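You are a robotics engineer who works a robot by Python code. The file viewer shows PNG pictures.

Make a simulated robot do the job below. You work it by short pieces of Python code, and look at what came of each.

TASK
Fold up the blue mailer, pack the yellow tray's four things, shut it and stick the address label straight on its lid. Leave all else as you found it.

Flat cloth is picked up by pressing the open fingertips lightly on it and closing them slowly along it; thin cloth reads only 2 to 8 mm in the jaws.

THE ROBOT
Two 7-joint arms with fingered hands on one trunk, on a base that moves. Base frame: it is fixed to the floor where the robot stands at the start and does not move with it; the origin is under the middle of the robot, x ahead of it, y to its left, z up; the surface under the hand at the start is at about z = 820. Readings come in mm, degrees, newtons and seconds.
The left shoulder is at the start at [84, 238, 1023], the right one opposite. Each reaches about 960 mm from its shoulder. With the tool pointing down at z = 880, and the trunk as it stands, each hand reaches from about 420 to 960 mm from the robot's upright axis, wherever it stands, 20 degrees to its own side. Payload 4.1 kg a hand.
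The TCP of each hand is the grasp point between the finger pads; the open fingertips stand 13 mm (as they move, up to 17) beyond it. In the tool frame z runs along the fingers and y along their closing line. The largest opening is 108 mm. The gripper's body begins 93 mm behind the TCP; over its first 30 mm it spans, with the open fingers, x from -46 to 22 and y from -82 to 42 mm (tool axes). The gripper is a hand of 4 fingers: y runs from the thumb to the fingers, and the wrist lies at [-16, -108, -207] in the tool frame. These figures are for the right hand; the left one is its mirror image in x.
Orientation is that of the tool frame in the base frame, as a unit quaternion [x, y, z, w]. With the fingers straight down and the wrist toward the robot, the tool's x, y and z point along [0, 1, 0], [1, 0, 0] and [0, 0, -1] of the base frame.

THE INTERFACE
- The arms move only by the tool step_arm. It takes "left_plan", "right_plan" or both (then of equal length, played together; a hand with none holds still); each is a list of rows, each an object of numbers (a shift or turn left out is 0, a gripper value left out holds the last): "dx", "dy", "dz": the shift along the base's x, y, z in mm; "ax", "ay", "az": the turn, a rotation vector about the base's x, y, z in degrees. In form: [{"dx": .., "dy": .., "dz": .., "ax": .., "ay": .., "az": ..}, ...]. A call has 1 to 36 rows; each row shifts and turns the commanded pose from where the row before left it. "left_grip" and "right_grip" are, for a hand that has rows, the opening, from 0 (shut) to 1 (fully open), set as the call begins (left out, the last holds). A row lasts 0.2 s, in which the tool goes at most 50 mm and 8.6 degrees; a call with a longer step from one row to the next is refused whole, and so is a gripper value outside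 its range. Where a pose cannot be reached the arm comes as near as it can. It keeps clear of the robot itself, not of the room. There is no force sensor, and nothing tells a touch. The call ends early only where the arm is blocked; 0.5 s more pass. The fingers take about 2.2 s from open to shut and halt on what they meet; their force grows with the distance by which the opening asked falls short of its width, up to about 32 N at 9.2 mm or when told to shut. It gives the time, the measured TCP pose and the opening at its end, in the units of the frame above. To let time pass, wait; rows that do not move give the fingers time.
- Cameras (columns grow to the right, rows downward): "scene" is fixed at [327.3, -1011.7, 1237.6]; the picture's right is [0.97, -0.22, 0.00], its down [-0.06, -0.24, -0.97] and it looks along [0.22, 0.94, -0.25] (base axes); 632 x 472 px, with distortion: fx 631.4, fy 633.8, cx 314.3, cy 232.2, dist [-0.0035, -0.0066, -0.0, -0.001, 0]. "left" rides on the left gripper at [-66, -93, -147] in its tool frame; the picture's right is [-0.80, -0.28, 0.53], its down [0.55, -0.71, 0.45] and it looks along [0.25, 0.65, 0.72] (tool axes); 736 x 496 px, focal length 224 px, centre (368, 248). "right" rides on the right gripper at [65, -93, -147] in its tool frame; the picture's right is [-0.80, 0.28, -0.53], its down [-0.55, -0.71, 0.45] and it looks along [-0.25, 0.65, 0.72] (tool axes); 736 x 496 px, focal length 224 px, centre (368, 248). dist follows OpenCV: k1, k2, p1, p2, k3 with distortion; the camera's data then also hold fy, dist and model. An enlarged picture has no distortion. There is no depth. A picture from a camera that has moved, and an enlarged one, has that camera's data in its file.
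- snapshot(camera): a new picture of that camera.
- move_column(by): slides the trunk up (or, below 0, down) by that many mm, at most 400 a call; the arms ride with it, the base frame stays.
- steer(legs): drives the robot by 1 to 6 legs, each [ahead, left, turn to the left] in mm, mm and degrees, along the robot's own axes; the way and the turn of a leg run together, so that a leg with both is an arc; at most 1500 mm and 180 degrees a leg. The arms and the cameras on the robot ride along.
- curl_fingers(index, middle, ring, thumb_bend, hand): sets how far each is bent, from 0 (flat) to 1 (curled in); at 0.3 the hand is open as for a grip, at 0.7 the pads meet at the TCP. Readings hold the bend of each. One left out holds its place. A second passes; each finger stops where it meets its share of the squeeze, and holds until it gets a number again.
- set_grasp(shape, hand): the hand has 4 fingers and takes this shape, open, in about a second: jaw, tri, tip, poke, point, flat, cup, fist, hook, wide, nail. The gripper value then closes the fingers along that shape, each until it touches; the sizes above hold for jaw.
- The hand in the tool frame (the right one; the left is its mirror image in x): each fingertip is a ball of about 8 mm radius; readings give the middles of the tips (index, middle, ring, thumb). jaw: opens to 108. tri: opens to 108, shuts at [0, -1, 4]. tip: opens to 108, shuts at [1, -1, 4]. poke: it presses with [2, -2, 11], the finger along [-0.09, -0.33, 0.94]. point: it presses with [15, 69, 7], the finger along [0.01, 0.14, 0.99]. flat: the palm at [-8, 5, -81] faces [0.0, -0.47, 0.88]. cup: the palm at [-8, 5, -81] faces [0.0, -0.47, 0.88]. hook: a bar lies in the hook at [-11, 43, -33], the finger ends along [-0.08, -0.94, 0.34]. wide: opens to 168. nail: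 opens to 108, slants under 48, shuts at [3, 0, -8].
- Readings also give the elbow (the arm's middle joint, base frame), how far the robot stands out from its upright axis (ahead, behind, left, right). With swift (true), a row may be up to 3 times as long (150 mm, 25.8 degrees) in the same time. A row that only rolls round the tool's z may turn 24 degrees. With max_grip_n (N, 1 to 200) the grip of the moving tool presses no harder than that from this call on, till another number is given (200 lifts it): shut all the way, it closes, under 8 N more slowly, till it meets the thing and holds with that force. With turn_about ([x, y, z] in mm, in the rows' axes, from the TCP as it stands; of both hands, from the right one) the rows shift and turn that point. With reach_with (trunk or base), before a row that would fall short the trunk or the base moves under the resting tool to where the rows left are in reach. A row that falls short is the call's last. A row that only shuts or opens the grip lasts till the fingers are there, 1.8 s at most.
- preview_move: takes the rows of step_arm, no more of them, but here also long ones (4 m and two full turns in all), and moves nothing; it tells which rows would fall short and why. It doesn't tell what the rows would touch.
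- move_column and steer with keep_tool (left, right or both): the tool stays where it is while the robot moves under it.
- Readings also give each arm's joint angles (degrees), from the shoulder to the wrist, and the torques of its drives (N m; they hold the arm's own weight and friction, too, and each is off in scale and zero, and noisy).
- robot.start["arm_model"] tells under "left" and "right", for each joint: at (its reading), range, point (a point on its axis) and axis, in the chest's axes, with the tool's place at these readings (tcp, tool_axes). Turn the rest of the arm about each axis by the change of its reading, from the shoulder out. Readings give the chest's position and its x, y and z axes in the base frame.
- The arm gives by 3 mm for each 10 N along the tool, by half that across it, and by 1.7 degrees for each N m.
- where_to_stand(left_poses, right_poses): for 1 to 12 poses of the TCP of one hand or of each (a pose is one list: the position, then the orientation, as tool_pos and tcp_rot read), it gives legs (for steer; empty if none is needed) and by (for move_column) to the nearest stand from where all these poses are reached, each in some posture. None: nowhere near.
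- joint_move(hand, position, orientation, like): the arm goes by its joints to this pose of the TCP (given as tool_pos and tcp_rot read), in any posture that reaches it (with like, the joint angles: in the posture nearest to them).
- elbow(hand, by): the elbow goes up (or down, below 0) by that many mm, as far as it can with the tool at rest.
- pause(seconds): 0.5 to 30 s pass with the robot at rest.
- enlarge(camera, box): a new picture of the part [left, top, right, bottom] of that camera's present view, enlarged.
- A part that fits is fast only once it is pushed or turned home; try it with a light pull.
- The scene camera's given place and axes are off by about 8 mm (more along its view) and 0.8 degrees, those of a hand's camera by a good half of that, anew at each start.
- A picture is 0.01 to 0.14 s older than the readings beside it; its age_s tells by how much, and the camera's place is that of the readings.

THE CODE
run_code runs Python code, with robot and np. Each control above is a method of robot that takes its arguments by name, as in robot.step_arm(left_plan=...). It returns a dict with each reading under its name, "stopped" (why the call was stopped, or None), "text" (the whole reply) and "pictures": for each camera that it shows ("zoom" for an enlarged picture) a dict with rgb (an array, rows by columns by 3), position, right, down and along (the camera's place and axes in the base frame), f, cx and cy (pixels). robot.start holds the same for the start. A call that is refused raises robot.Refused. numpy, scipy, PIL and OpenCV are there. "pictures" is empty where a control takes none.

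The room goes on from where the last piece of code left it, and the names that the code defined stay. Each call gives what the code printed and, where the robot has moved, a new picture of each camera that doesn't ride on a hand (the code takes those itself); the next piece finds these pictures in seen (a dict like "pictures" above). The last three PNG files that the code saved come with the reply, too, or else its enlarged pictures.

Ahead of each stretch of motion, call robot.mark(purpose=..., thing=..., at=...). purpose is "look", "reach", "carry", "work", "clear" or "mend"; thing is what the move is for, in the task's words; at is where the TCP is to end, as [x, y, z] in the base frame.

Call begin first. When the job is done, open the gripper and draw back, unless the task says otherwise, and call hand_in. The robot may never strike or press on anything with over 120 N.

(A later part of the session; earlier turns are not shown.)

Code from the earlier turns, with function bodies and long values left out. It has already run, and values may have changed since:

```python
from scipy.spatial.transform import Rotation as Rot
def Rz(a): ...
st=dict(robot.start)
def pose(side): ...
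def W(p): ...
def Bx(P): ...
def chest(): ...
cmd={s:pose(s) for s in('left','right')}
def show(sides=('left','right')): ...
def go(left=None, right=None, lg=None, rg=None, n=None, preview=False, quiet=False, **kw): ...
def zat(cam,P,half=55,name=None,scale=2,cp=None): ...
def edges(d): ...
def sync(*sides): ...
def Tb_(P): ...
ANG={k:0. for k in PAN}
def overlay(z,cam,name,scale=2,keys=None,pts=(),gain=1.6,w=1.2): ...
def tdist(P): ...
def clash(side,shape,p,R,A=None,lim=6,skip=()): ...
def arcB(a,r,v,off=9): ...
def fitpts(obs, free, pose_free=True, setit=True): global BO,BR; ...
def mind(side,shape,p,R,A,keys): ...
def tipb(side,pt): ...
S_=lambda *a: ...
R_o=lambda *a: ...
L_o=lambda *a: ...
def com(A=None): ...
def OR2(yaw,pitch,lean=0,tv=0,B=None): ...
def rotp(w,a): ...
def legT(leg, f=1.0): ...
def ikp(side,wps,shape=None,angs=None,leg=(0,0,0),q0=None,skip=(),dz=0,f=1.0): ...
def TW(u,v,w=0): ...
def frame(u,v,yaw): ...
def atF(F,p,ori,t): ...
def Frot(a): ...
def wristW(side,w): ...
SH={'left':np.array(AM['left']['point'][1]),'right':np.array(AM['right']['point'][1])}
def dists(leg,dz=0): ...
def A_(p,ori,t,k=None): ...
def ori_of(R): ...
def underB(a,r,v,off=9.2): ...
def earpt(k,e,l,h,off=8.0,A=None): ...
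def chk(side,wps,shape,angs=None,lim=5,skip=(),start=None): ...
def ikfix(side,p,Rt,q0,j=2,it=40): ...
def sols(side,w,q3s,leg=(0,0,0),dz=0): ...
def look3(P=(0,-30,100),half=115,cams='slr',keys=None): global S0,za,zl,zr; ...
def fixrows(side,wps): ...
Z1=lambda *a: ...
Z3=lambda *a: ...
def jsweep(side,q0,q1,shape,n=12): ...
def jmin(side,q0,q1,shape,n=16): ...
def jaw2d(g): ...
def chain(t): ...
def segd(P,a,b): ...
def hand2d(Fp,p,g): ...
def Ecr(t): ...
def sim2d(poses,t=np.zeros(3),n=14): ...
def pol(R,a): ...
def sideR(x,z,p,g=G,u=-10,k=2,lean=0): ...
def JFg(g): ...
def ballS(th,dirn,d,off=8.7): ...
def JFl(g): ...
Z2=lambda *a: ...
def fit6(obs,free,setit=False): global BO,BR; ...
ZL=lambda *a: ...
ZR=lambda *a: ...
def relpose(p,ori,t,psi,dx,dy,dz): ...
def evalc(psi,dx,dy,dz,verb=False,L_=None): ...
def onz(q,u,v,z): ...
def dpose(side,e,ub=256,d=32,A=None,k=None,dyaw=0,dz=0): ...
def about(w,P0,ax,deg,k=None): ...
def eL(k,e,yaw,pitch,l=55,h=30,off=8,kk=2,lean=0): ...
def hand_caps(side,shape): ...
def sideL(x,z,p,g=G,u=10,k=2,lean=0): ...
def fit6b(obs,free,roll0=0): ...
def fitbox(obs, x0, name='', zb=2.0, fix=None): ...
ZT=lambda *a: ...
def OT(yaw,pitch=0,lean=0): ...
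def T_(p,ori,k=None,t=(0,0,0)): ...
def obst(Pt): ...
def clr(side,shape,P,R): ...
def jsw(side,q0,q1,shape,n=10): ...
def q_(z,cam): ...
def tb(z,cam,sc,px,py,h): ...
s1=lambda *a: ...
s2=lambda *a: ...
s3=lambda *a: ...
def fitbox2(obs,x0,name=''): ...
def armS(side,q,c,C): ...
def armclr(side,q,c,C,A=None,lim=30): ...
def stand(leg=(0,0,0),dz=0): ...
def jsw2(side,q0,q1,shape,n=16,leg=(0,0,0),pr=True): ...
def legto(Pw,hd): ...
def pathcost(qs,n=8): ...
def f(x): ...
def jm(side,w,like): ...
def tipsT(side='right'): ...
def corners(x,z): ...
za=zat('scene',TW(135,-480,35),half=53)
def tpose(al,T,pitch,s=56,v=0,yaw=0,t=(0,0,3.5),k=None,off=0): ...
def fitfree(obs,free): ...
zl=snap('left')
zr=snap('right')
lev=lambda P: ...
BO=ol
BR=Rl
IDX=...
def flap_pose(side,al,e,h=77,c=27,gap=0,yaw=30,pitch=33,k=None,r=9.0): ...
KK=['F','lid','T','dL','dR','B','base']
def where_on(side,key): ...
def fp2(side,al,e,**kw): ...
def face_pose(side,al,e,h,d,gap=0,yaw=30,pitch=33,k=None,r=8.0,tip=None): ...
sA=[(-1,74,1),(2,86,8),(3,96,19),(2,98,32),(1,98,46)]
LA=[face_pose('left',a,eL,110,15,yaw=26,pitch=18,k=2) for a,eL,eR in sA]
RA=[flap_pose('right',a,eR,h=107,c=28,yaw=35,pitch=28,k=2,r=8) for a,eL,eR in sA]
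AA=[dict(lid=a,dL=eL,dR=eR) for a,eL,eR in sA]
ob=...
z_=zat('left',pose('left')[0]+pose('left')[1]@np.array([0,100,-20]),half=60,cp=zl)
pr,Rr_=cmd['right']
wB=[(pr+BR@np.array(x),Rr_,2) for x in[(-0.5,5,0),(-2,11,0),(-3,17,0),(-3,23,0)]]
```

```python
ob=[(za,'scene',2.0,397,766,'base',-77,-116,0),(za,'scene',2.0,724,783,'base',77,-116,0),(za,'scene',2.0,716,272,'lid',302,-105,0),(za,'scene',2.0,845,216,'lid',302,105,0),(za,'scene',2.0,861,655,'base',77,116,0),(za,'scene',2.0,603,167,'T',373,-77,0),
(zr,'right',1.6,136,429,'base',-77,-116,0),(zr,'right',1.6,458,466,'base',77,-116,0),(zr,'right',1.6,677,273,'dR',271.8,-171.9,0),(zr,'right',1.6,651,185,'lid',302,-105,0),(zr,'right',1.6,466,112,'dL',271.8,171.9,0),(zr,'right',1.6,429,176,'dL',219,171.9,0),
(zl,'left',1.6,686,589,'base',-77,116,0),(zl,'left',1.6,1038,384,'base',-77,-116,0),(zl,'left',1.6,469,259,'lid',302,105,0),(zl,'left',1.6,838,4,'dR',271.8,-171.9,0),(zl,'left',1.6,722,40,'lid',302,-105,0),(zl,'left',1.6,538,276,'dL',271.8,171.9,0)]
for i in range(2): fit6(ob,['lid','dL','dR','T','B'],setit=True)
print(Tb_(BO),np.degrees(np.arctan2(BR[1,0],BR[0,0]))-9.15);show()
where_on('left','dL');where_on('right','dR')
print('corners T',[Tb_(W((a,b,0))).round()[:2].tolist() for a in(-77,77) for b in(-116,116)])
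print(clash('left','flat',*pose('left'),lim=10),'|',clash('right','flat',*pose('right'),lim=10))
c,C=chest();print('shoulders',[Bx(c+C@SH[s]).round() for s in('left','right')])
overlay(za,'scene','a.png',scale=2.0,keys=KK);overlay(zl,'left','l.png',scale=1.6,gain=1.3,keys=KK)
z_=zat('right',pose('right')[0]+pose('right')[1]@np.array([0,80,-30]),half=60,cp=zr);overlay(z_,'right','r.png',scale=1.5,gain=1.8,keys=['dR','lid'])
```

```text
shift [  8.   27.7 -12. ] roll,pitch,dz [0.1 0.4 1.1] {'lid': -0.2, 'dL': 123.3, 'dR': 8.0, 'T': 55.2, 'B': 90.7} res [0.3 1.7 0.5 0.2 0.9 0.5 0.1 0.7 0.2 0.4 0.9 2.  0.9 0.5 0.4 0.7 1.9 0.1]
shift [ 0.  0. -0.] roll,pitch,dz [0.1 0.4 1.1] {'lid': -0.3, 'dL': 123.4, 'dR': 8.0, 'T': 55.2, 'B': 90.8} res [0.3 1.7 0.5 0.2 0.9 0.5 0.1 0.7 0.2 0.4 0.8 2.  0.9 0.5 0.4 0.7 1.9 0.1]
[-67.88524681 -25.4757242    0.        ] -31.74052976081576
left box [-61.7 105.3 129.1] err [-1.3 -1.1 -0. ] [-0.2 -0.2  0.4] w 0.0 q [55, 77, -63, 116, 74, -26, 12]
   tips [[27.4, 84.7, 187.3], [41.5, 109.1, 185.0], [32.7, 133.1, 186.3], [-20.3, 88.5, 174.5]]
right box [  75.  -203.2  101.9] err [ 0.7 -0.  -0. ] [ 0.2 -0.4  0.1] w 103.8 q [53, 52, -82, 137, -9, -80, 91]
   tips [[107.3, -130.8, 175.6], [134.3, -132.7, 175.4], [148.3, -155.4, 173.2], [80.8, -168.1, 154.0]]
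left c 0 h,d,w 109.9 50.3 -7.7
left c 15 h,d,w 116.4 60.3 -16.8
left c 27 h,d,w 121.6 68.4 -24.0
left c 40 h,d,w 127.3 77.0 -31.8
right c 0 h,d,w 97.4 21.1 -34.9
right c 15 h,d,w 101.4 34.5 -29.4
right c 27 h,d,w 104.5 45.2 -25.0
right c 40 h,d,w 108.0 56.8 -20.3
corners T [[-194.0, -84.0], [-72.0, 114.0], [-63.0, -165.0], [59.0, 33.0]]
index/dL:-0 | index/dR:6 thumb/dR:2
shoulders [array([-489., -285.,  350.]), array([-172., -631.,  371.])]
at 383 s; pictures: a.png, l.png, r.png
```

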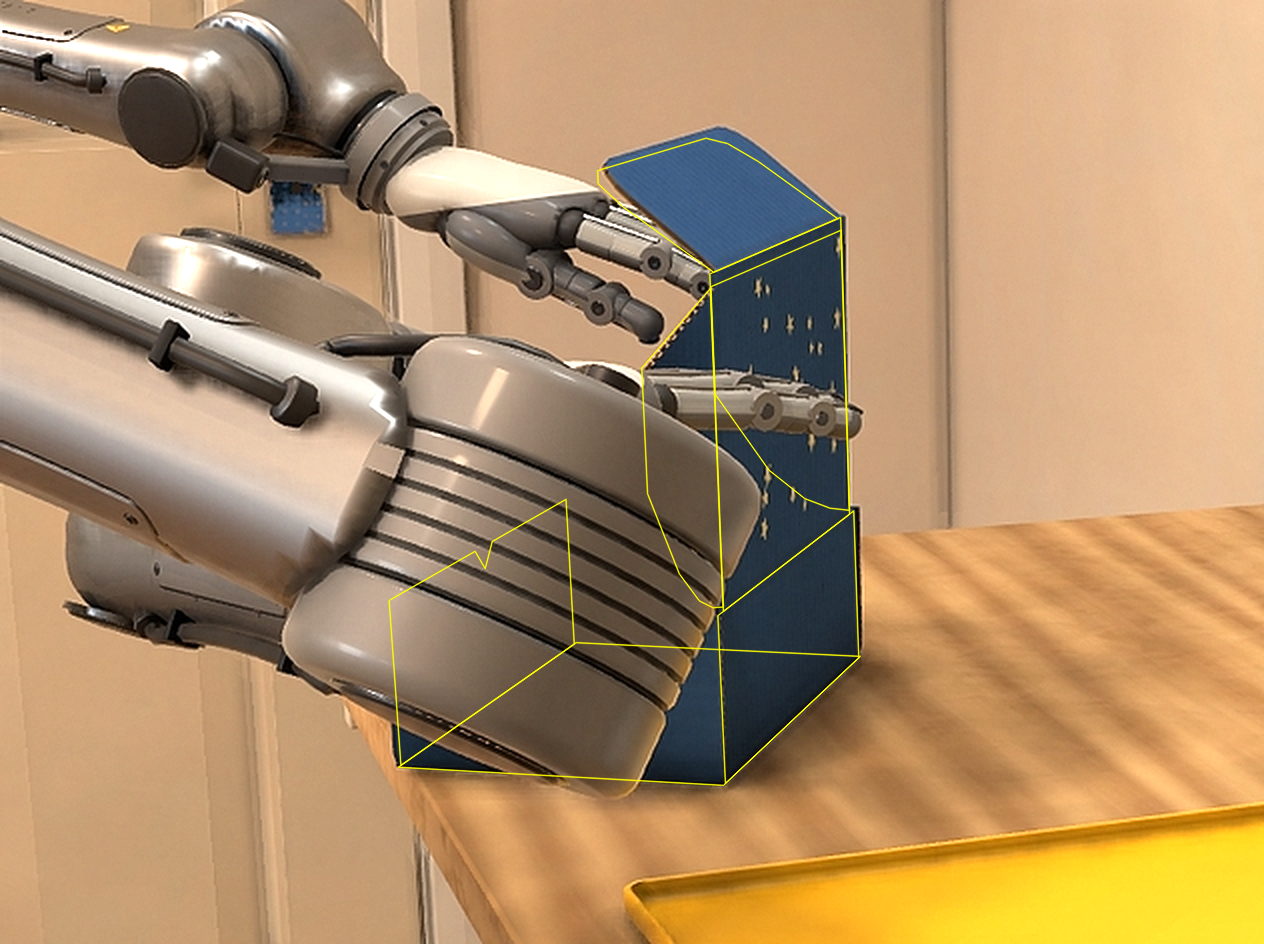

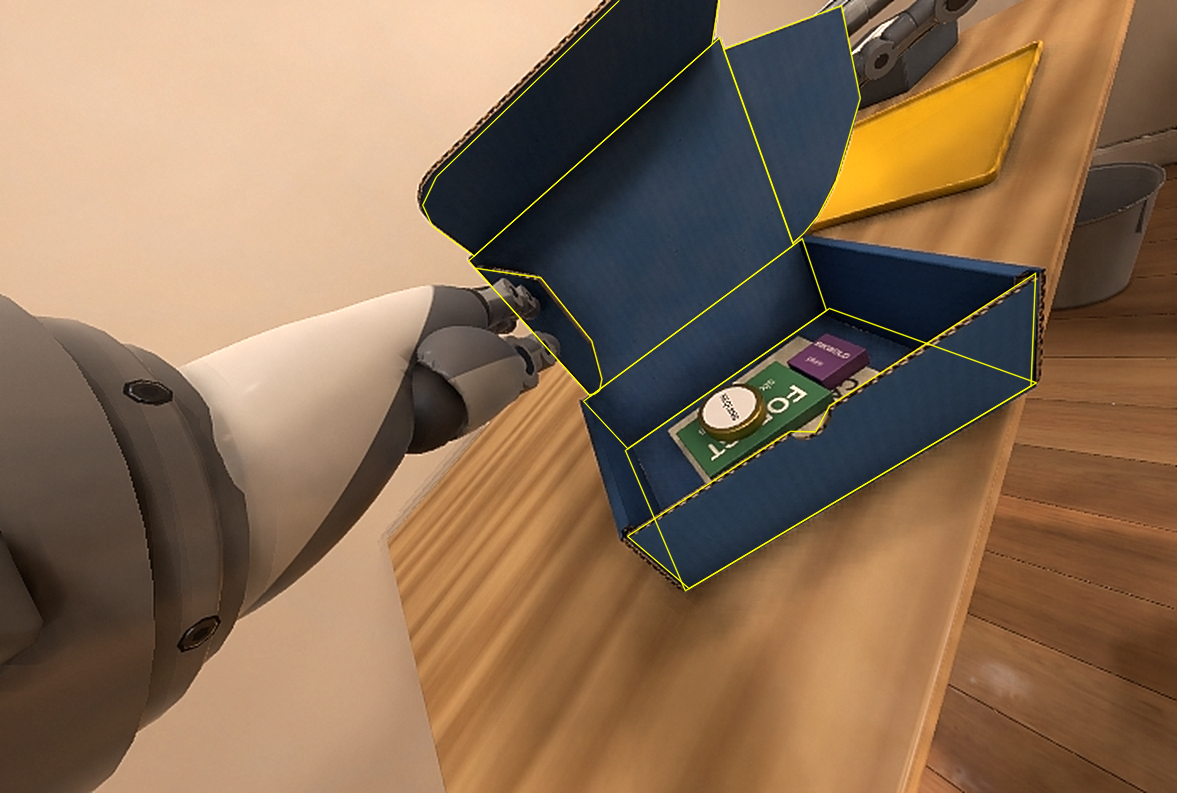

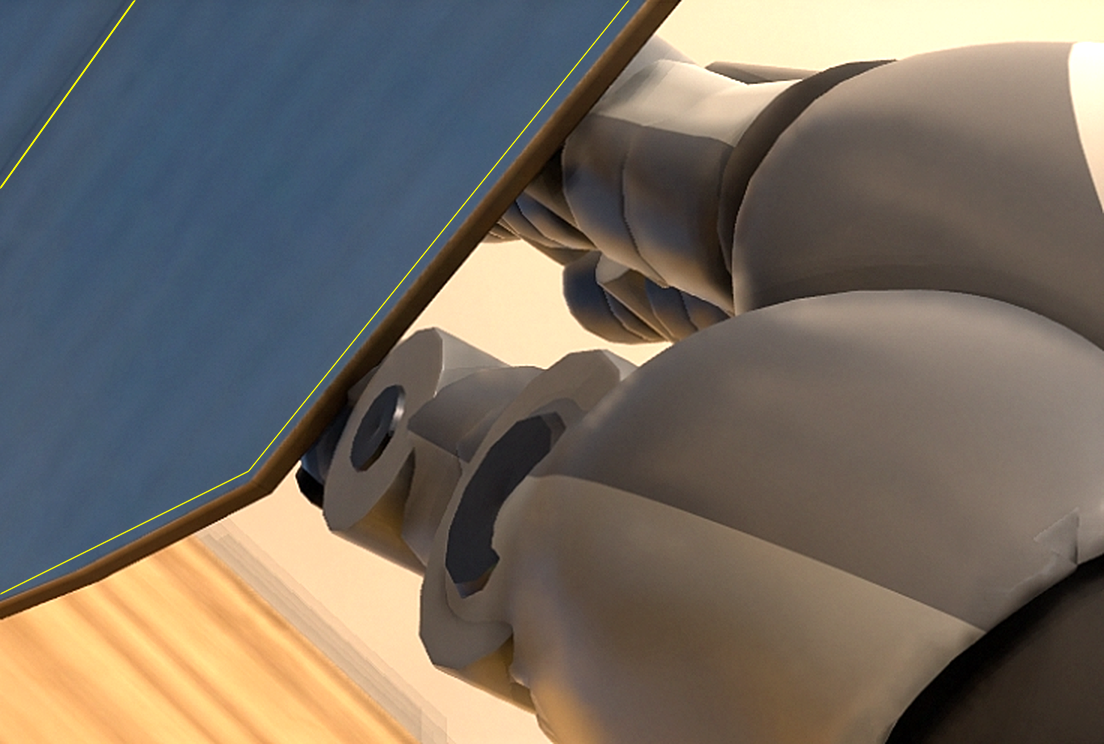

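```python
sync('left','right');ANG['lid']=0.0
TH={'left':np.array([-13.7,54.2,-29.8]),'right':np.array([13.7,53.6,-30.0])}
w=face_pose('left',0,123.4,110,50.3,yaw=3.4,pitch=18,r=7.7,tip=np.array(st['left_fingertips'][0]));print('check',((w[0]-cmd['left'][0])@BR).round(1),np.degrees(Rot.from_matrix(w[1]@cmd['left'][1].T).magnitude()))
def wall_pose(gap,k=None,u=-58,z=64,yaw=-1.5,pitch=9): return A_((u,116+8.5+gap,z),(yaw,pitch,0),TH['left'],k)
uL=[face_pose('left',0,105,110,50,yaw=4,pitch=18,k=2),face_pose('left',0,88,109,50,yaw=5,pitch=17,k=2,gap=1),face_pose('left',0,70,106,50,yaw=5,pitch=15,k=2,gap=12),A_((-38,152,125),(-4,12,0),TH['left'],2),wall_pose(16,2,z=76),wall_pose(2,2)]
aL=[dict(dL=e,dR=eR) for e,eR in[(105,6),(88,4),(71,1),(71,1),(71,1),(71,1)]]
print('L');chk('left',uL,'flat',angs=aL,lim=10);q=ikp('left',uL)
c,C=chest();print(armclr('left',q,c,C,lim=50),Bx(uL[-1][0]+uL[-1][1]@IDX['left'][1]).round())
pr,Rr_=cmd['right']
uR=[(pr,Rr_,5),(pr+BR@np.array([9,-12,-3]),Rr_,2),flap_pose('right',0,1,h=88,c=32,gap=10,yaw=50,pitch=28,k=2,r=8),flap_pose('right',0,1,h=73,c=24,gap=4,yaw=42,pitch=28,k=3,r=8)]
print('R');chk('right',uR,'flat',angs=[dict(dL=80,dR=2),dict(dL=71,dR=1)],lim=10);q=ikp('right',uR);print(armclr('right',q,c,C,lim=50))
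def boxframe(dyaw,dv=0,piv=(-58,116,0)):
    R=Rz(dyaw)@BRs;Pv=BOs+BRs@np.array(piv,float);return Pv-R@np.array(piv,float)+R@np.array([0,dv,0.]),R
BOs,BRs=BO.copy(),BR.copy()
sB=[(4,8,0,0,42,-1),(8,18,0,0,42,-3),(8,32,0,0,40,-3),(6,45,3,-5,36,-2),(4,58,8,-15,32,-2),(3,72,13,-27,30,-2),(3,86,18,-39,30,-2),(3,100,22,-50,30,-2)]
LB=[];RB=[];FB=[]
for a,e,dy,dv,yw,g in sB:
    BO,BR=boxframe(dy,dv);FB.append((BO,BR));LB.append(wall_pose(g,2));RB.append(flap_pose('right',a,e,h=73,c=24,yaw=yw,pitch=28,k=2,r=8))
    print(e,'R',clash('right','flat',*RB[-1][:2],dict(ANG,lid=a,dR=e,dL=71),lim=8),'| L',clash('left','flat',*LB[-1][:2],dict(ANG,lid=a,dR=e,dL=71),lim=4),'wr',round(np.linalg.norm(wristW('right',RB[-1])-(c+C@SH['right']))),round(np.linalg.norm(wristW('left',LB[-1])-(c+C@SH['left']))),'centre',Tb_(BO).round())
BO,BR=BOs.copy(),BRs.copy()
q=ikp('left',LB[-1:],q0=[40,70,-55,110,70,-25,10]);q=ikp('right',RB[2::2])
```

```text
check [-1.  -1.4  0.3] 1.0882034787509918
L
0 [-66 120 130] wr 507 index/dL:-2
1 [-65 137 130] wr 526 index/dL:-1
2 [-57 163 131] wr 553 index/dL:3
3 [-84 169  85] wr 552 index/dL:9
4 [-106  155   38] wr 536 
5 [-106  141   26] wr 527 thumb/eFL:3 index/SL:0 thumb/SL:0 index/sL:1 thumb/sL:6 thumb/F:5 index/eFL:2 index/IL:7 thumb/IL:7
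[-66 120 130] [ 47  73 -50 113  78 -33   4] e 0.0 mg 31 elbT [-506.  349.  303.] 
[-65 137 130] [ 43  69 -41 109  83 -41  -4] e 0.0 mg 35 elbT [-500.  342.  276.] 
[-57 163 131] [ 44  64 -36 103  85 -49  -9] e 0.0 mg 41 elbT [-480.  330.  259.] 
[-84 169  85] [ 39  64 -35 103  82 -49 -11] e 0.0 mg 41 elbT [-498.  331.  239.] 
[-106  155   38] [ 35  65 -38 106  75 -46  -5] e 0.0 mg 38 elbT [-518.  335.  228.] 
[-106  141   26] [ 34  65 -40 108  72 -44  -2] e 0.0 mg 36 elbT [-522.  335.  225.] 
 [ -9. 126.  69.]
R
0 [  75 -203  102] wr 330 index/dR:0 thumb/dR:-4
1 [  84 -215   99] wr 326 index/dR:6 thumb/dR:3
2 [  58 -231   85] wr 310 thumb/dR:7 index/dR:5
3 [  46 -228   72] wr 322 index/dR:1
[  75 -203  102] [ 31  37 -56 135  -9 -81  62] e 0.0 mg 9 elbT [-319. -633.   86.] 
[  84 -215   99] [ 24  33 -48 135  -9 -79  53] e 0.0 mg 9 elbT [-356. -623.   51.] 
[  58 -231   85] [ 15  18 -45 136 -21 -84  43] e 0.0 mg 8 elbT [-426. -554.   -7.] 
[  46 -228   72] [ 10   7 -44 131 -34 -85  39] e 0.0 mg 13 elbT [-474. -490.  -29.] 

8 R index/dR:-1 | L thumb/F:2 index/eFL:-1 thumb/eFL:-0 index/SL:-3 thumb/SL:-3 index/sL:-2 thumb/sL:3 index/IL:4 wr 323 524 centre [-68. -25.   0.]
18 R index/dR:-1 | L thumb/F:-0 index/eFL:-2 thumb/eFL:-2 index/SL:-5 thumb/SL:-5 index/sL:-4 thumb/sL:2 index/IL:2 thumb/IL:2 wr 323 522 centre [-68. -25.   0.]
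32 R index/dR:-1 | L thumb/F:-0 index/eFL:-2 thumb/eFL:-2 index/SL:-5 thumb/SL:-5 index/sL:-4 thumb/sL:2 index/IL:2 thumb/IL:2 wr 332 522 centre [-68. -25.   0.]
45 R index/dR:-1 | L thumb/F:1 index/eFL:-1 thumb/eFL:-1 index/SL:-4 thumb/SL:-4 index/sL:-3 thumb/sL:3 index/IL:3 thumb/IL:3 wr 342 510 centre [-64. -30.   0.]
58 R index/dR:-2 | L thumb/F:1 index/eFL:-1 thumb/eFL:-1 index/SL:-4 thumb/SL:-4 index/sL:-3 thumb/sL:3 index/IL:3 thumb/IL:3 wr 348 488 centre [-56. -40.   0.]
72 R index/dR:-2 | L thumb/F:1 index/eFL:-1 thumb/eFL:-1 index/SL:-4 thumb/SL:-4 index/sL:-3 thumb/sL:3 index/IL:3 thumb/IL:3 wr 352 467 centre [-47. -50.   0.]
86 R index/dR:-2 | L thumb/F:1 index/eFL:-1 thumb/eFL:-1 index/SL:-4 thumb/SL:-4 index/sL:-3 thumb/sL:3 index/IL:3 thumb/IL:3 wr 359 449 centre [-37. -61.   0.]
100 R index/dR:-2 | L thumb/F:1 index/eFL:-1 thumb/eFL:-1 index/SL:-4 thumb/SL:-4 index/sL:-3 thumb/sL:3 index/IL:3 thumb/IL:3 wr 370 437 centre [-27. -70.   0.]
[-92  71  26] [ 32  62 -49 122  30 -54  50] e 0.0 mg 22 elbT [-520.  324.  200.] 
[   0 -213   66] [  9   3 -51 128 -43 -87  43] e 0.0 mg 16 elbT [-489. -460.  -31.] 
[  21 -195   70] [ 11   1 -47 125 -40 -86  41] e 0.0 mg 19 elbT [-475. -448.  -28.] 
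[  64 -183   70] [ 17  12 -44 126 -24 -81  43] e 0.0 mg 18 elbT [-418. -510.  -10.]
at 383 s; pictures: none, as the robot has not moved
```

```python
uR=[(pr,Rr_,5),(pr+BR@np.array([9,-11,-6]),Rr_,2),flap_pose('right',0,1,h=86,c=33,gap=10,yaw=50,pitch=32,k=2,r=8),flap_pose('right',0,1,h=73,c=24,gap=4,yaw=42,pitch=33,k=3,r=8)]
chk('right',uR,'flat',angs=[dict(dL=80,dR=2),dict(dL=71,dR=1)],lim=10)
robot.mark(purpose='mend',thing="brace the blue mailer's left wall to fold the right dust flap",at=uL[-1][0].round().tolist())
r=go(left=fixrows('left',uL),right=uR)
ANG.update(dL=71,dR=1,lid=0)
print(st['right_fingertips'],st['left_fingertips'])
look3((20,0,120),half=125,cams='slr',keys=KK)
```

```text
0 [  75 -203  102] wr 330 index/dR:0 thumb/dR:-4
1 [  84 -214   96] wr 328 index/dR:6 thumb/dR:3
2 [  62 -226   79] wr 318 thumb/dR:6 index/dR:5
3 [  51 -223   67] wr 331 index/dR:1
  >> left joints allow a turn about the tool's z of: [0.0, -160.0]
  >> right joints allow a turn about the tool's z of: [60.0, -140.0]
left box [-106.   142.5   25.5] err [ 0.5  1.  -0.6] [-0.2  0.4 -0.3] w 0.0 q [52, 75, -69, 109, 75, -26, 6]
   tips [[-8.0, 126.7, 67.3], [4.9, 150.7, 63.5], [-4.6, 174.2, 66.5], [-56.9, 127.3, 63.2]]
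right box [  49.7 -222.9   67.3] err [-1.6  0.1  0.3] [-0.3 -0.  -0.2] w 103.8 q [46, 40, -86, 134, -23, -102, 95]
   tips [[94.5, -164.4, 144.8], [120.3, -173.4, 147.7], [128.3, -198.7, 144.6], [61.0, -193.0, 121.8]]
[[13.4, 102.9, -26.0], [-10.5, 115.5, -21.2], [-34.7, 104.6, -24.4], [14.5, 53.3, -30.5]] [[-12.8, 103.6, -26.6], [11.6, 115.0, -21.1], [34.8, 105.3, -25.7], [-13.7, 54.6, -29.8]]
at 387 s; pictures: scene, a.png, r.png, l.png
```

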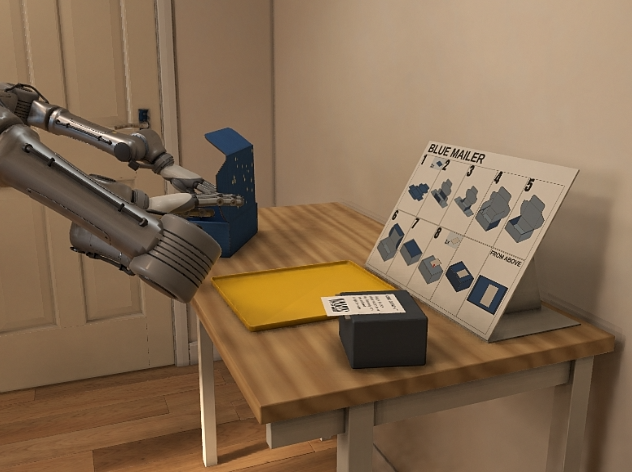

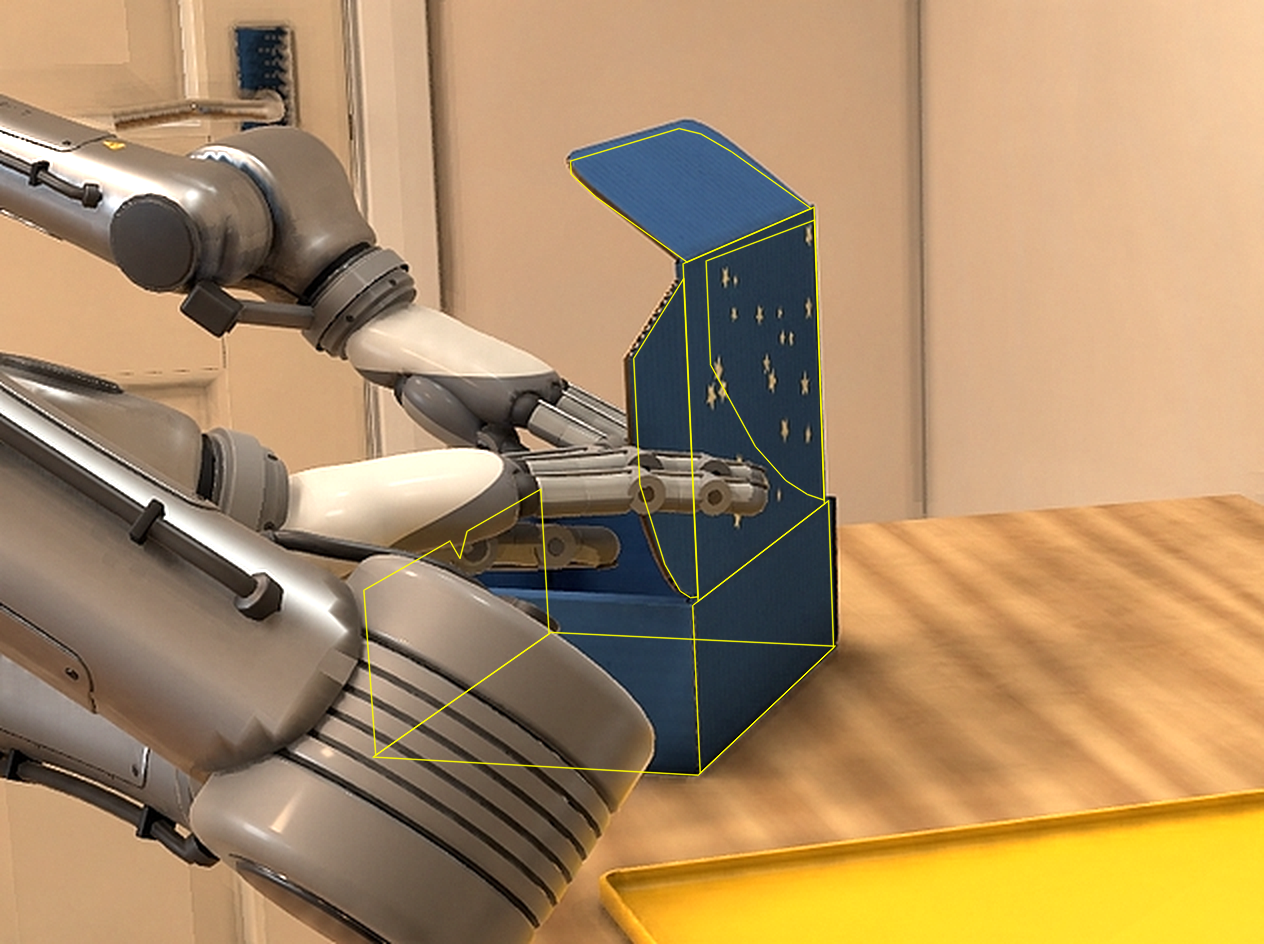

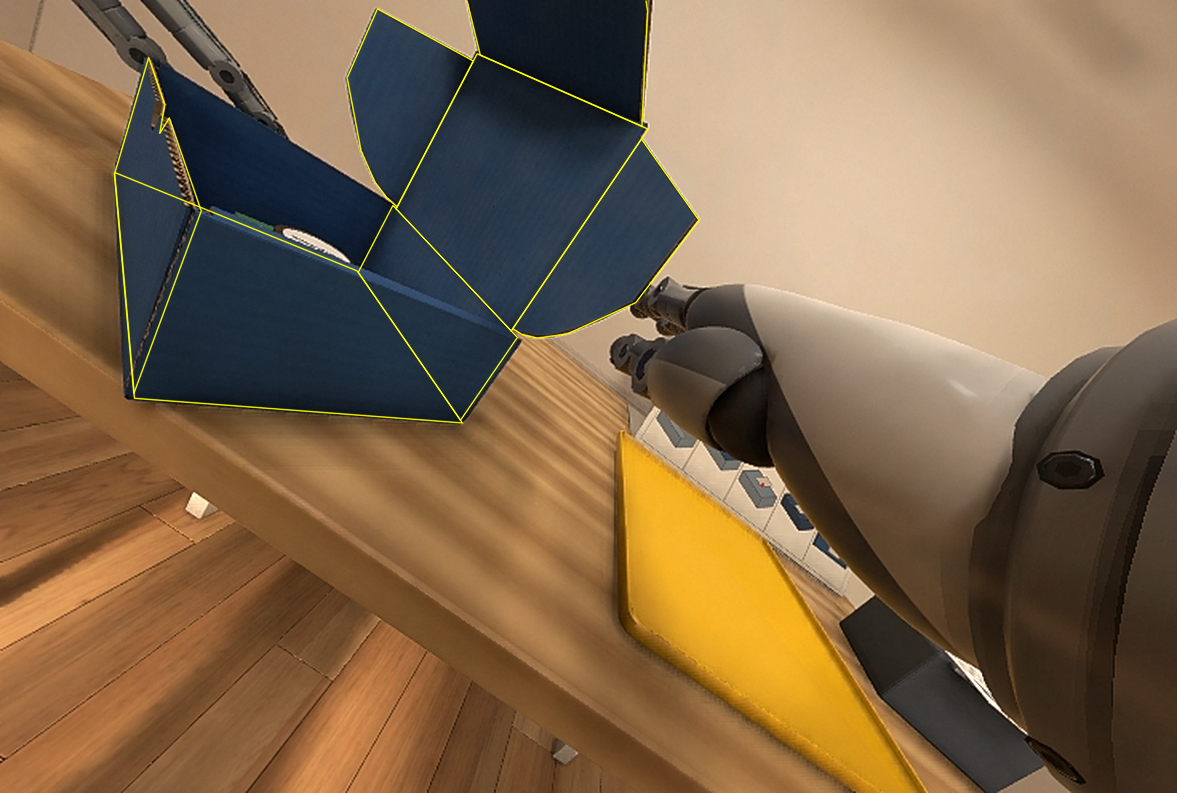

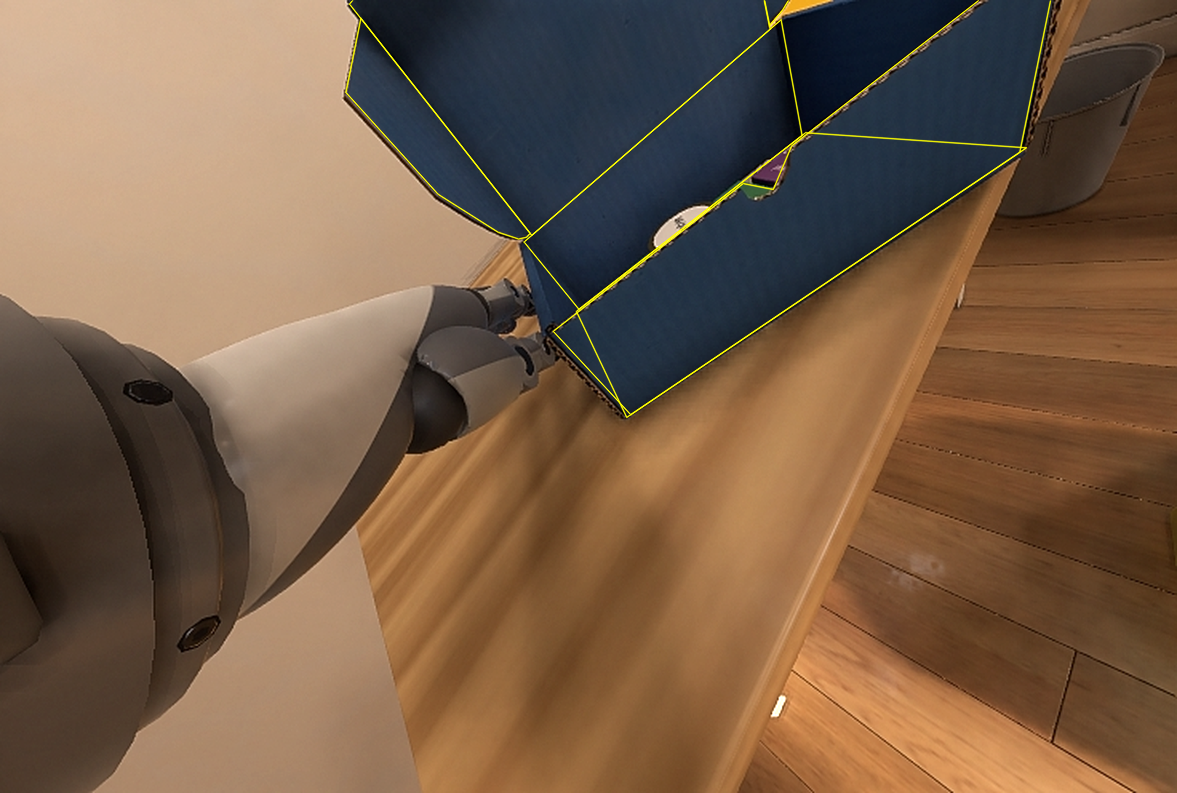

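```python
c,C=chest();q=st['right_joint angles'];print('elbow',Tb_(np.array(st['right_elbow'])).round(),armclr('right',q,c,C,lim=90))
sync('left','right')
sB1=[(2,5,42,-1.5),(7,16,43,-4),(7,28,44,-4),(6,38,44,-4)]
LB=[wall_pose(g,2) for a,e,yw,g in sB1];RB=[flap_pose('right',a,e,h=73,c=24,yaw=yw,pitch=33,k=2,r=8) for a,e,yw,g in sB1]
r=go(left=LB,right=RB,preview=True)
if 'every row is in reach' in r['text']:
    robot.mark(purpose='work',thing="fold in the right dust flap of the blue mailer",at=RB[-1][0].round().tolist())
    r=go(left=LB,right=RB)
    ANG.update(dR=38,lid=6)
    print(st['right_fingertips'][0],st['left_fingertips'],Tb_(np.array(st['right_elbow'])).round())
    look3((20,0,120),half=125,cams='slr',keys=KK)
```

```text
elbow [-260. -615.  148.] 
every row is in reach
left fingertips at the last pose, as now bent (base frame): [[450.0, 610.0, 890.0], [471.0, 629.0, 886.0], [471.0, 654.0, 889.0], [405.0, 630.0, 885.0]]
right fingertips at the last pose, as now bent (base frame): [[402.0, 343.0, 960.0], [422.0, 325.0, 962.0], [421.0, 299.0, 960.0], [360.0, 328.0, 936.0]]
  >> left joints allow a turn about the tool's z of: [0.0, -150.0]
  >> right joints allow a turn about the tool's z of: [60.0, -140.0]
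left box [-107.2  135.8   25.4] err [-0.7  0.3 -0.7] [-0.3 -0.   0.7] w 103.6 q [50, 75, -68, 111, 70, -26, 11]
   tips [[-9.2, 122.2, 69.1], [3.2, 145.9, 64.2], [-6.7, 169.3, 67.1], [-59.3, 121.1, 63.2]]
right box [   4.9 -205.9   61.9] err [-0.4  0.3 -0.5] [ 0.4  0.3 -0.1] w 0.0 q [46, 33, -89, 132, -26, -105, 94]
   tips [[48.0, -145.2, 140.8], [74.1, -154.8, 142.5], [83.1, -179.7, 139.1], [15.4, -176.3, 116.6]]
[14.5, 104.2, -26.2] [[-12.3, 103.8, -27.7], [11.6, 115.0, -21.1], [34.8, 105.3, -25.7], [-14.2, 53.4, -29.7]] [-255. -574.  126.]
at 389 s; pictures: scene, a.png, r.png, l.png
```

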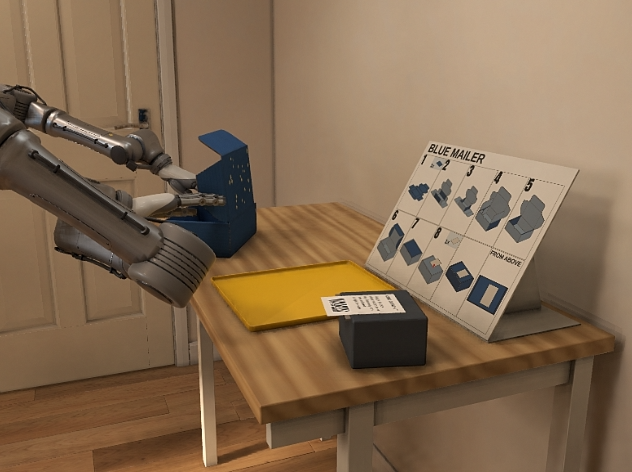

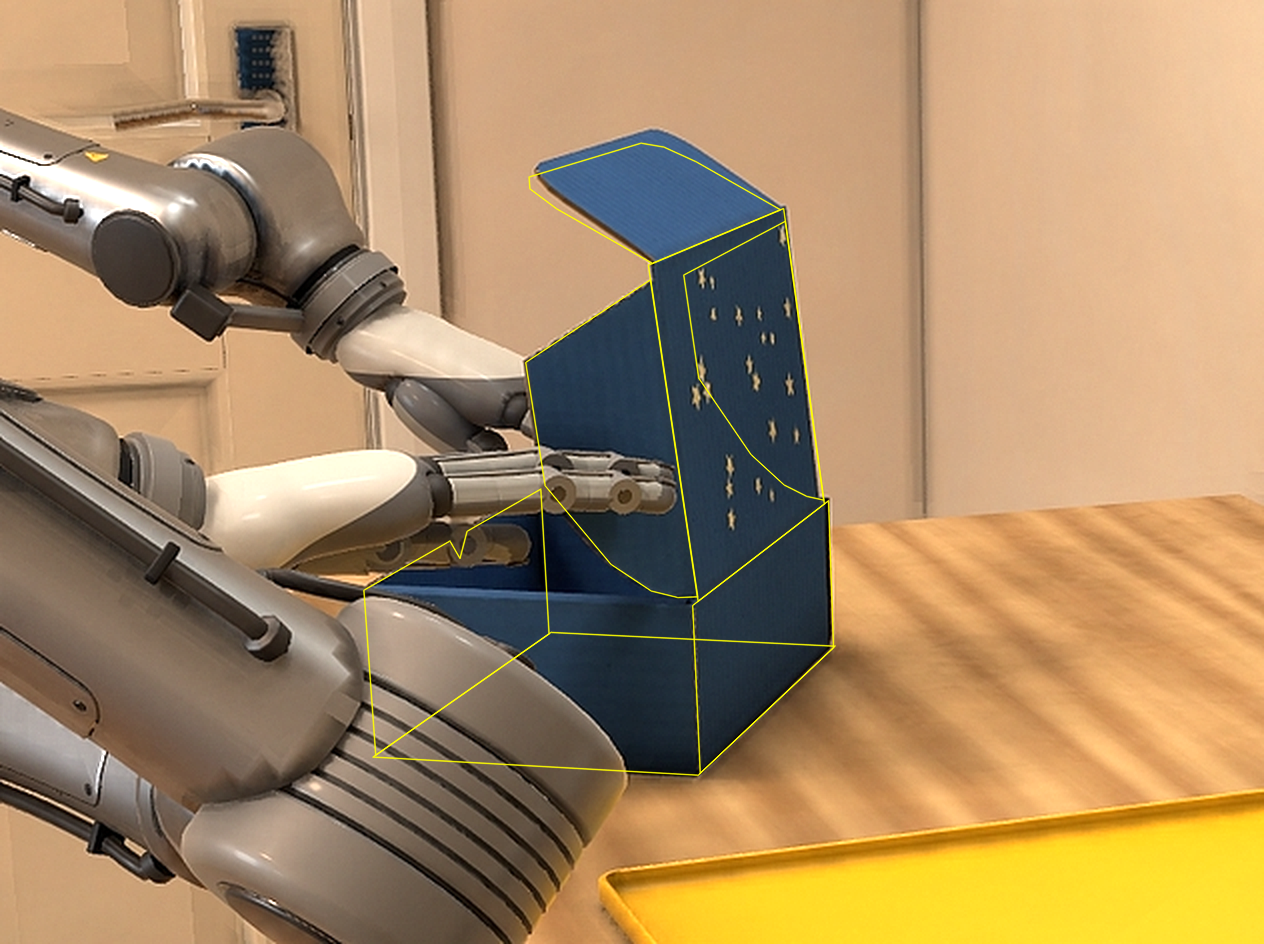

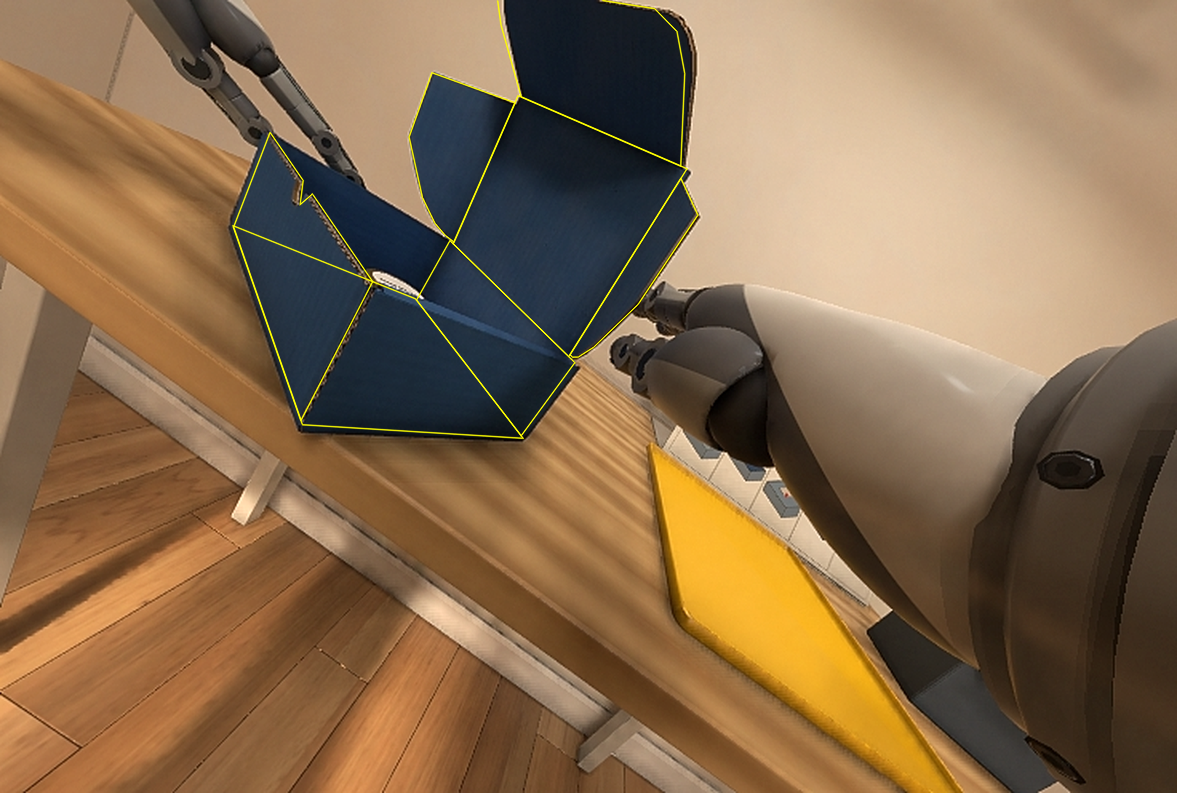

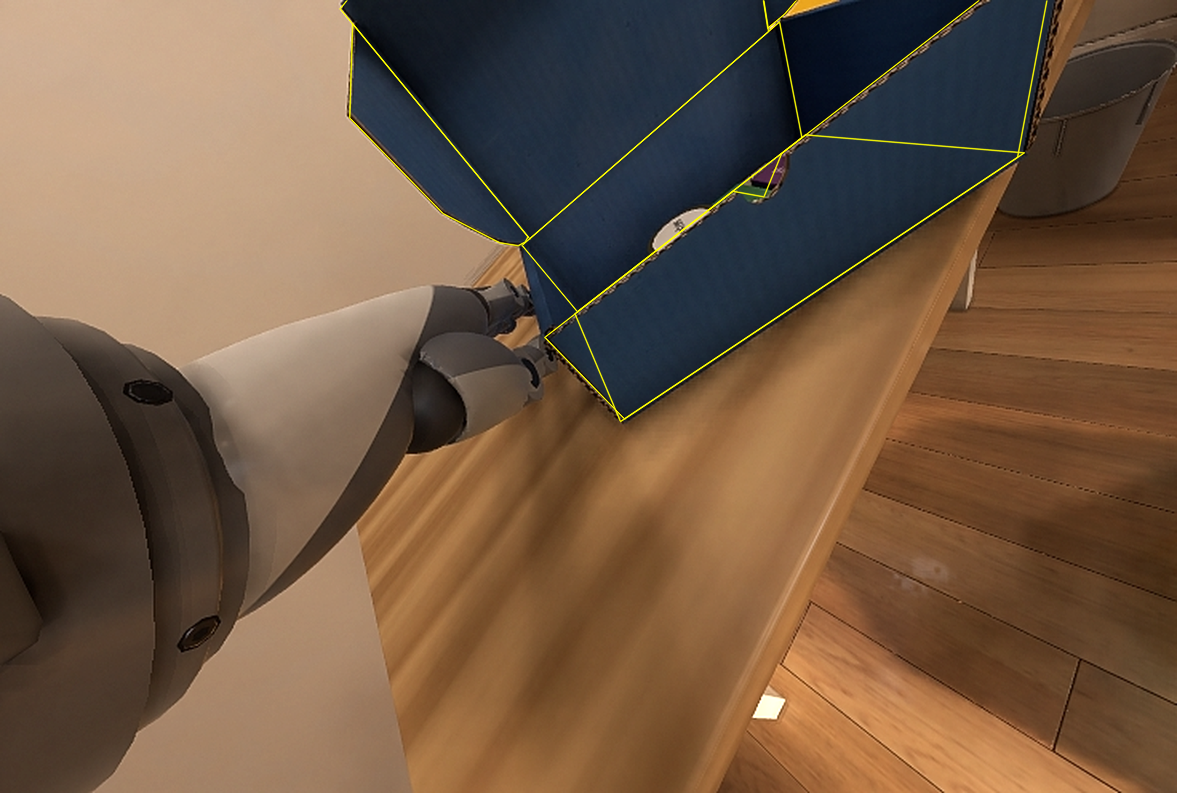

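```python
sB2=[(6,48,3,-5,42,-3.5),(5,60,8,-15,37,-3),(4,73,13,-27,33,-3),(3,86,18,-39,31,-3),(3,100,21,-47,30,-3)]
LB=[];RB=[]
for a,e,dy,dv,yw,g in sB2:
    BO,BR=boxframe(dy,dv);LB.append(wall_pose(g,2));RB.append(flap_pose('right',a,e,h=73,c=24,yaw=yw,pitch=33,k=2,r=8))
BOe,BRe=BO.copy(),BR.copy();BO,BR=BOs.copy(),BRs.copy()
c,C=chest()
for w in RB[1::2]+RB[-1:]:
    for s in sols('right',w,[-88]):
        if s[0][5]<0: print(s)
r=go(left=LB,right=RB,preview=True)
if 'every row is in reach' in r['text']:
    robot.mark(purpose='work',thing="fold in the right dust flap of the blue mailer",at=RB[-1][0].round().tolist())
    r=go(left=LB,right=RB)
    BO,BR=BOe,BRe;ANG.update(dR=100,lid=3);show()
    print(Tb_(np.array(st['right_elbow'])).round())
    look3((20,0,120),half=125,cams='slr',keys=KK)
```

```text
([49, 36, -88, 130, -22, -100, 95], 14, [-244, -589, 148])
([52, 43, -88, 127, -19, -88, 99], 17, [-234, -621, 187])
([54, 45, -88, 126, -18, -83, 99], 18, [-231, -627, 199])
every row is in reach
left fingertips at the last pose, as now bent (base frame): [[452.0, 584.0, 890.0], [465.0, 607.0, 886.0], [455.0, 630.0, 889.0], [401.0, 584.0, 885.0]]
right fingertips at the last pose, as now bent (base frame): [[481.0, 356.0, 962.0], [504.0, 340.0, 964.0], [506.0, 314.0, 961.0], [442.0, 335.0, 938.0]]
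  >> left joints allow a turn about the tool's z of: [40.0, -80.0]
  >> right joints allow a turn about the tool's z of: [80.0, -240.0]
left box [-95.6  74.   25.6] err [-1.8  0.1 -0.5] [ 0.1 -0.3  0.4] w 103.6 q [36, 66, -56, 123, 28, -50, 55]
   tips [[0.8, 97.0, 69.6], [3.9, 122.4, 65.1], [-13.7, 140.7, 68.0], [-45.5, 76.9, 65.3]]
right box [  83.7 -169.1   63.3] err [ 2.1  0.2 -0.2] [ 0.5  0.7 -0.3] w 0.0 q [51, 44, -84, 126, -18, -82, 96]
   tips [[118.4, -102.5, 143.3], [146.9, -110.5, 143.8], [158.6, -134.2, 140.2], [91.0, -138.6, 118.1]]
left box [-108.1  137.3   25.6] err [-1.6  0.8 -0.5] [-0.  -0.3  0.4] w 103.6 q [36, 66, -56, 123, 28, -50, 55]
   tips [[-9.9, 124.2, 69.6], [2.1, 146.8, 65.1], [-7.8, 170.2, 68.0], [-60.3, 122.1, 65.3]]
right box [ -27.8 -153.9   63.3] err [ 2.1 -0.6 -0.2] [ 0.7  0.4 -0.3] w 0.0 q [51, 44, -84, 126, -18, -82, 96]
   tips [[28.4, -104.3, 143.3], [52.1, -121.8, 143.8], [54.6, -148.2, 140.2], [-10.2, -128.1, 118.1]]
[-240. -631.  183.]
at 391 s; pictures: scene, a.png, r.png, l.png
```

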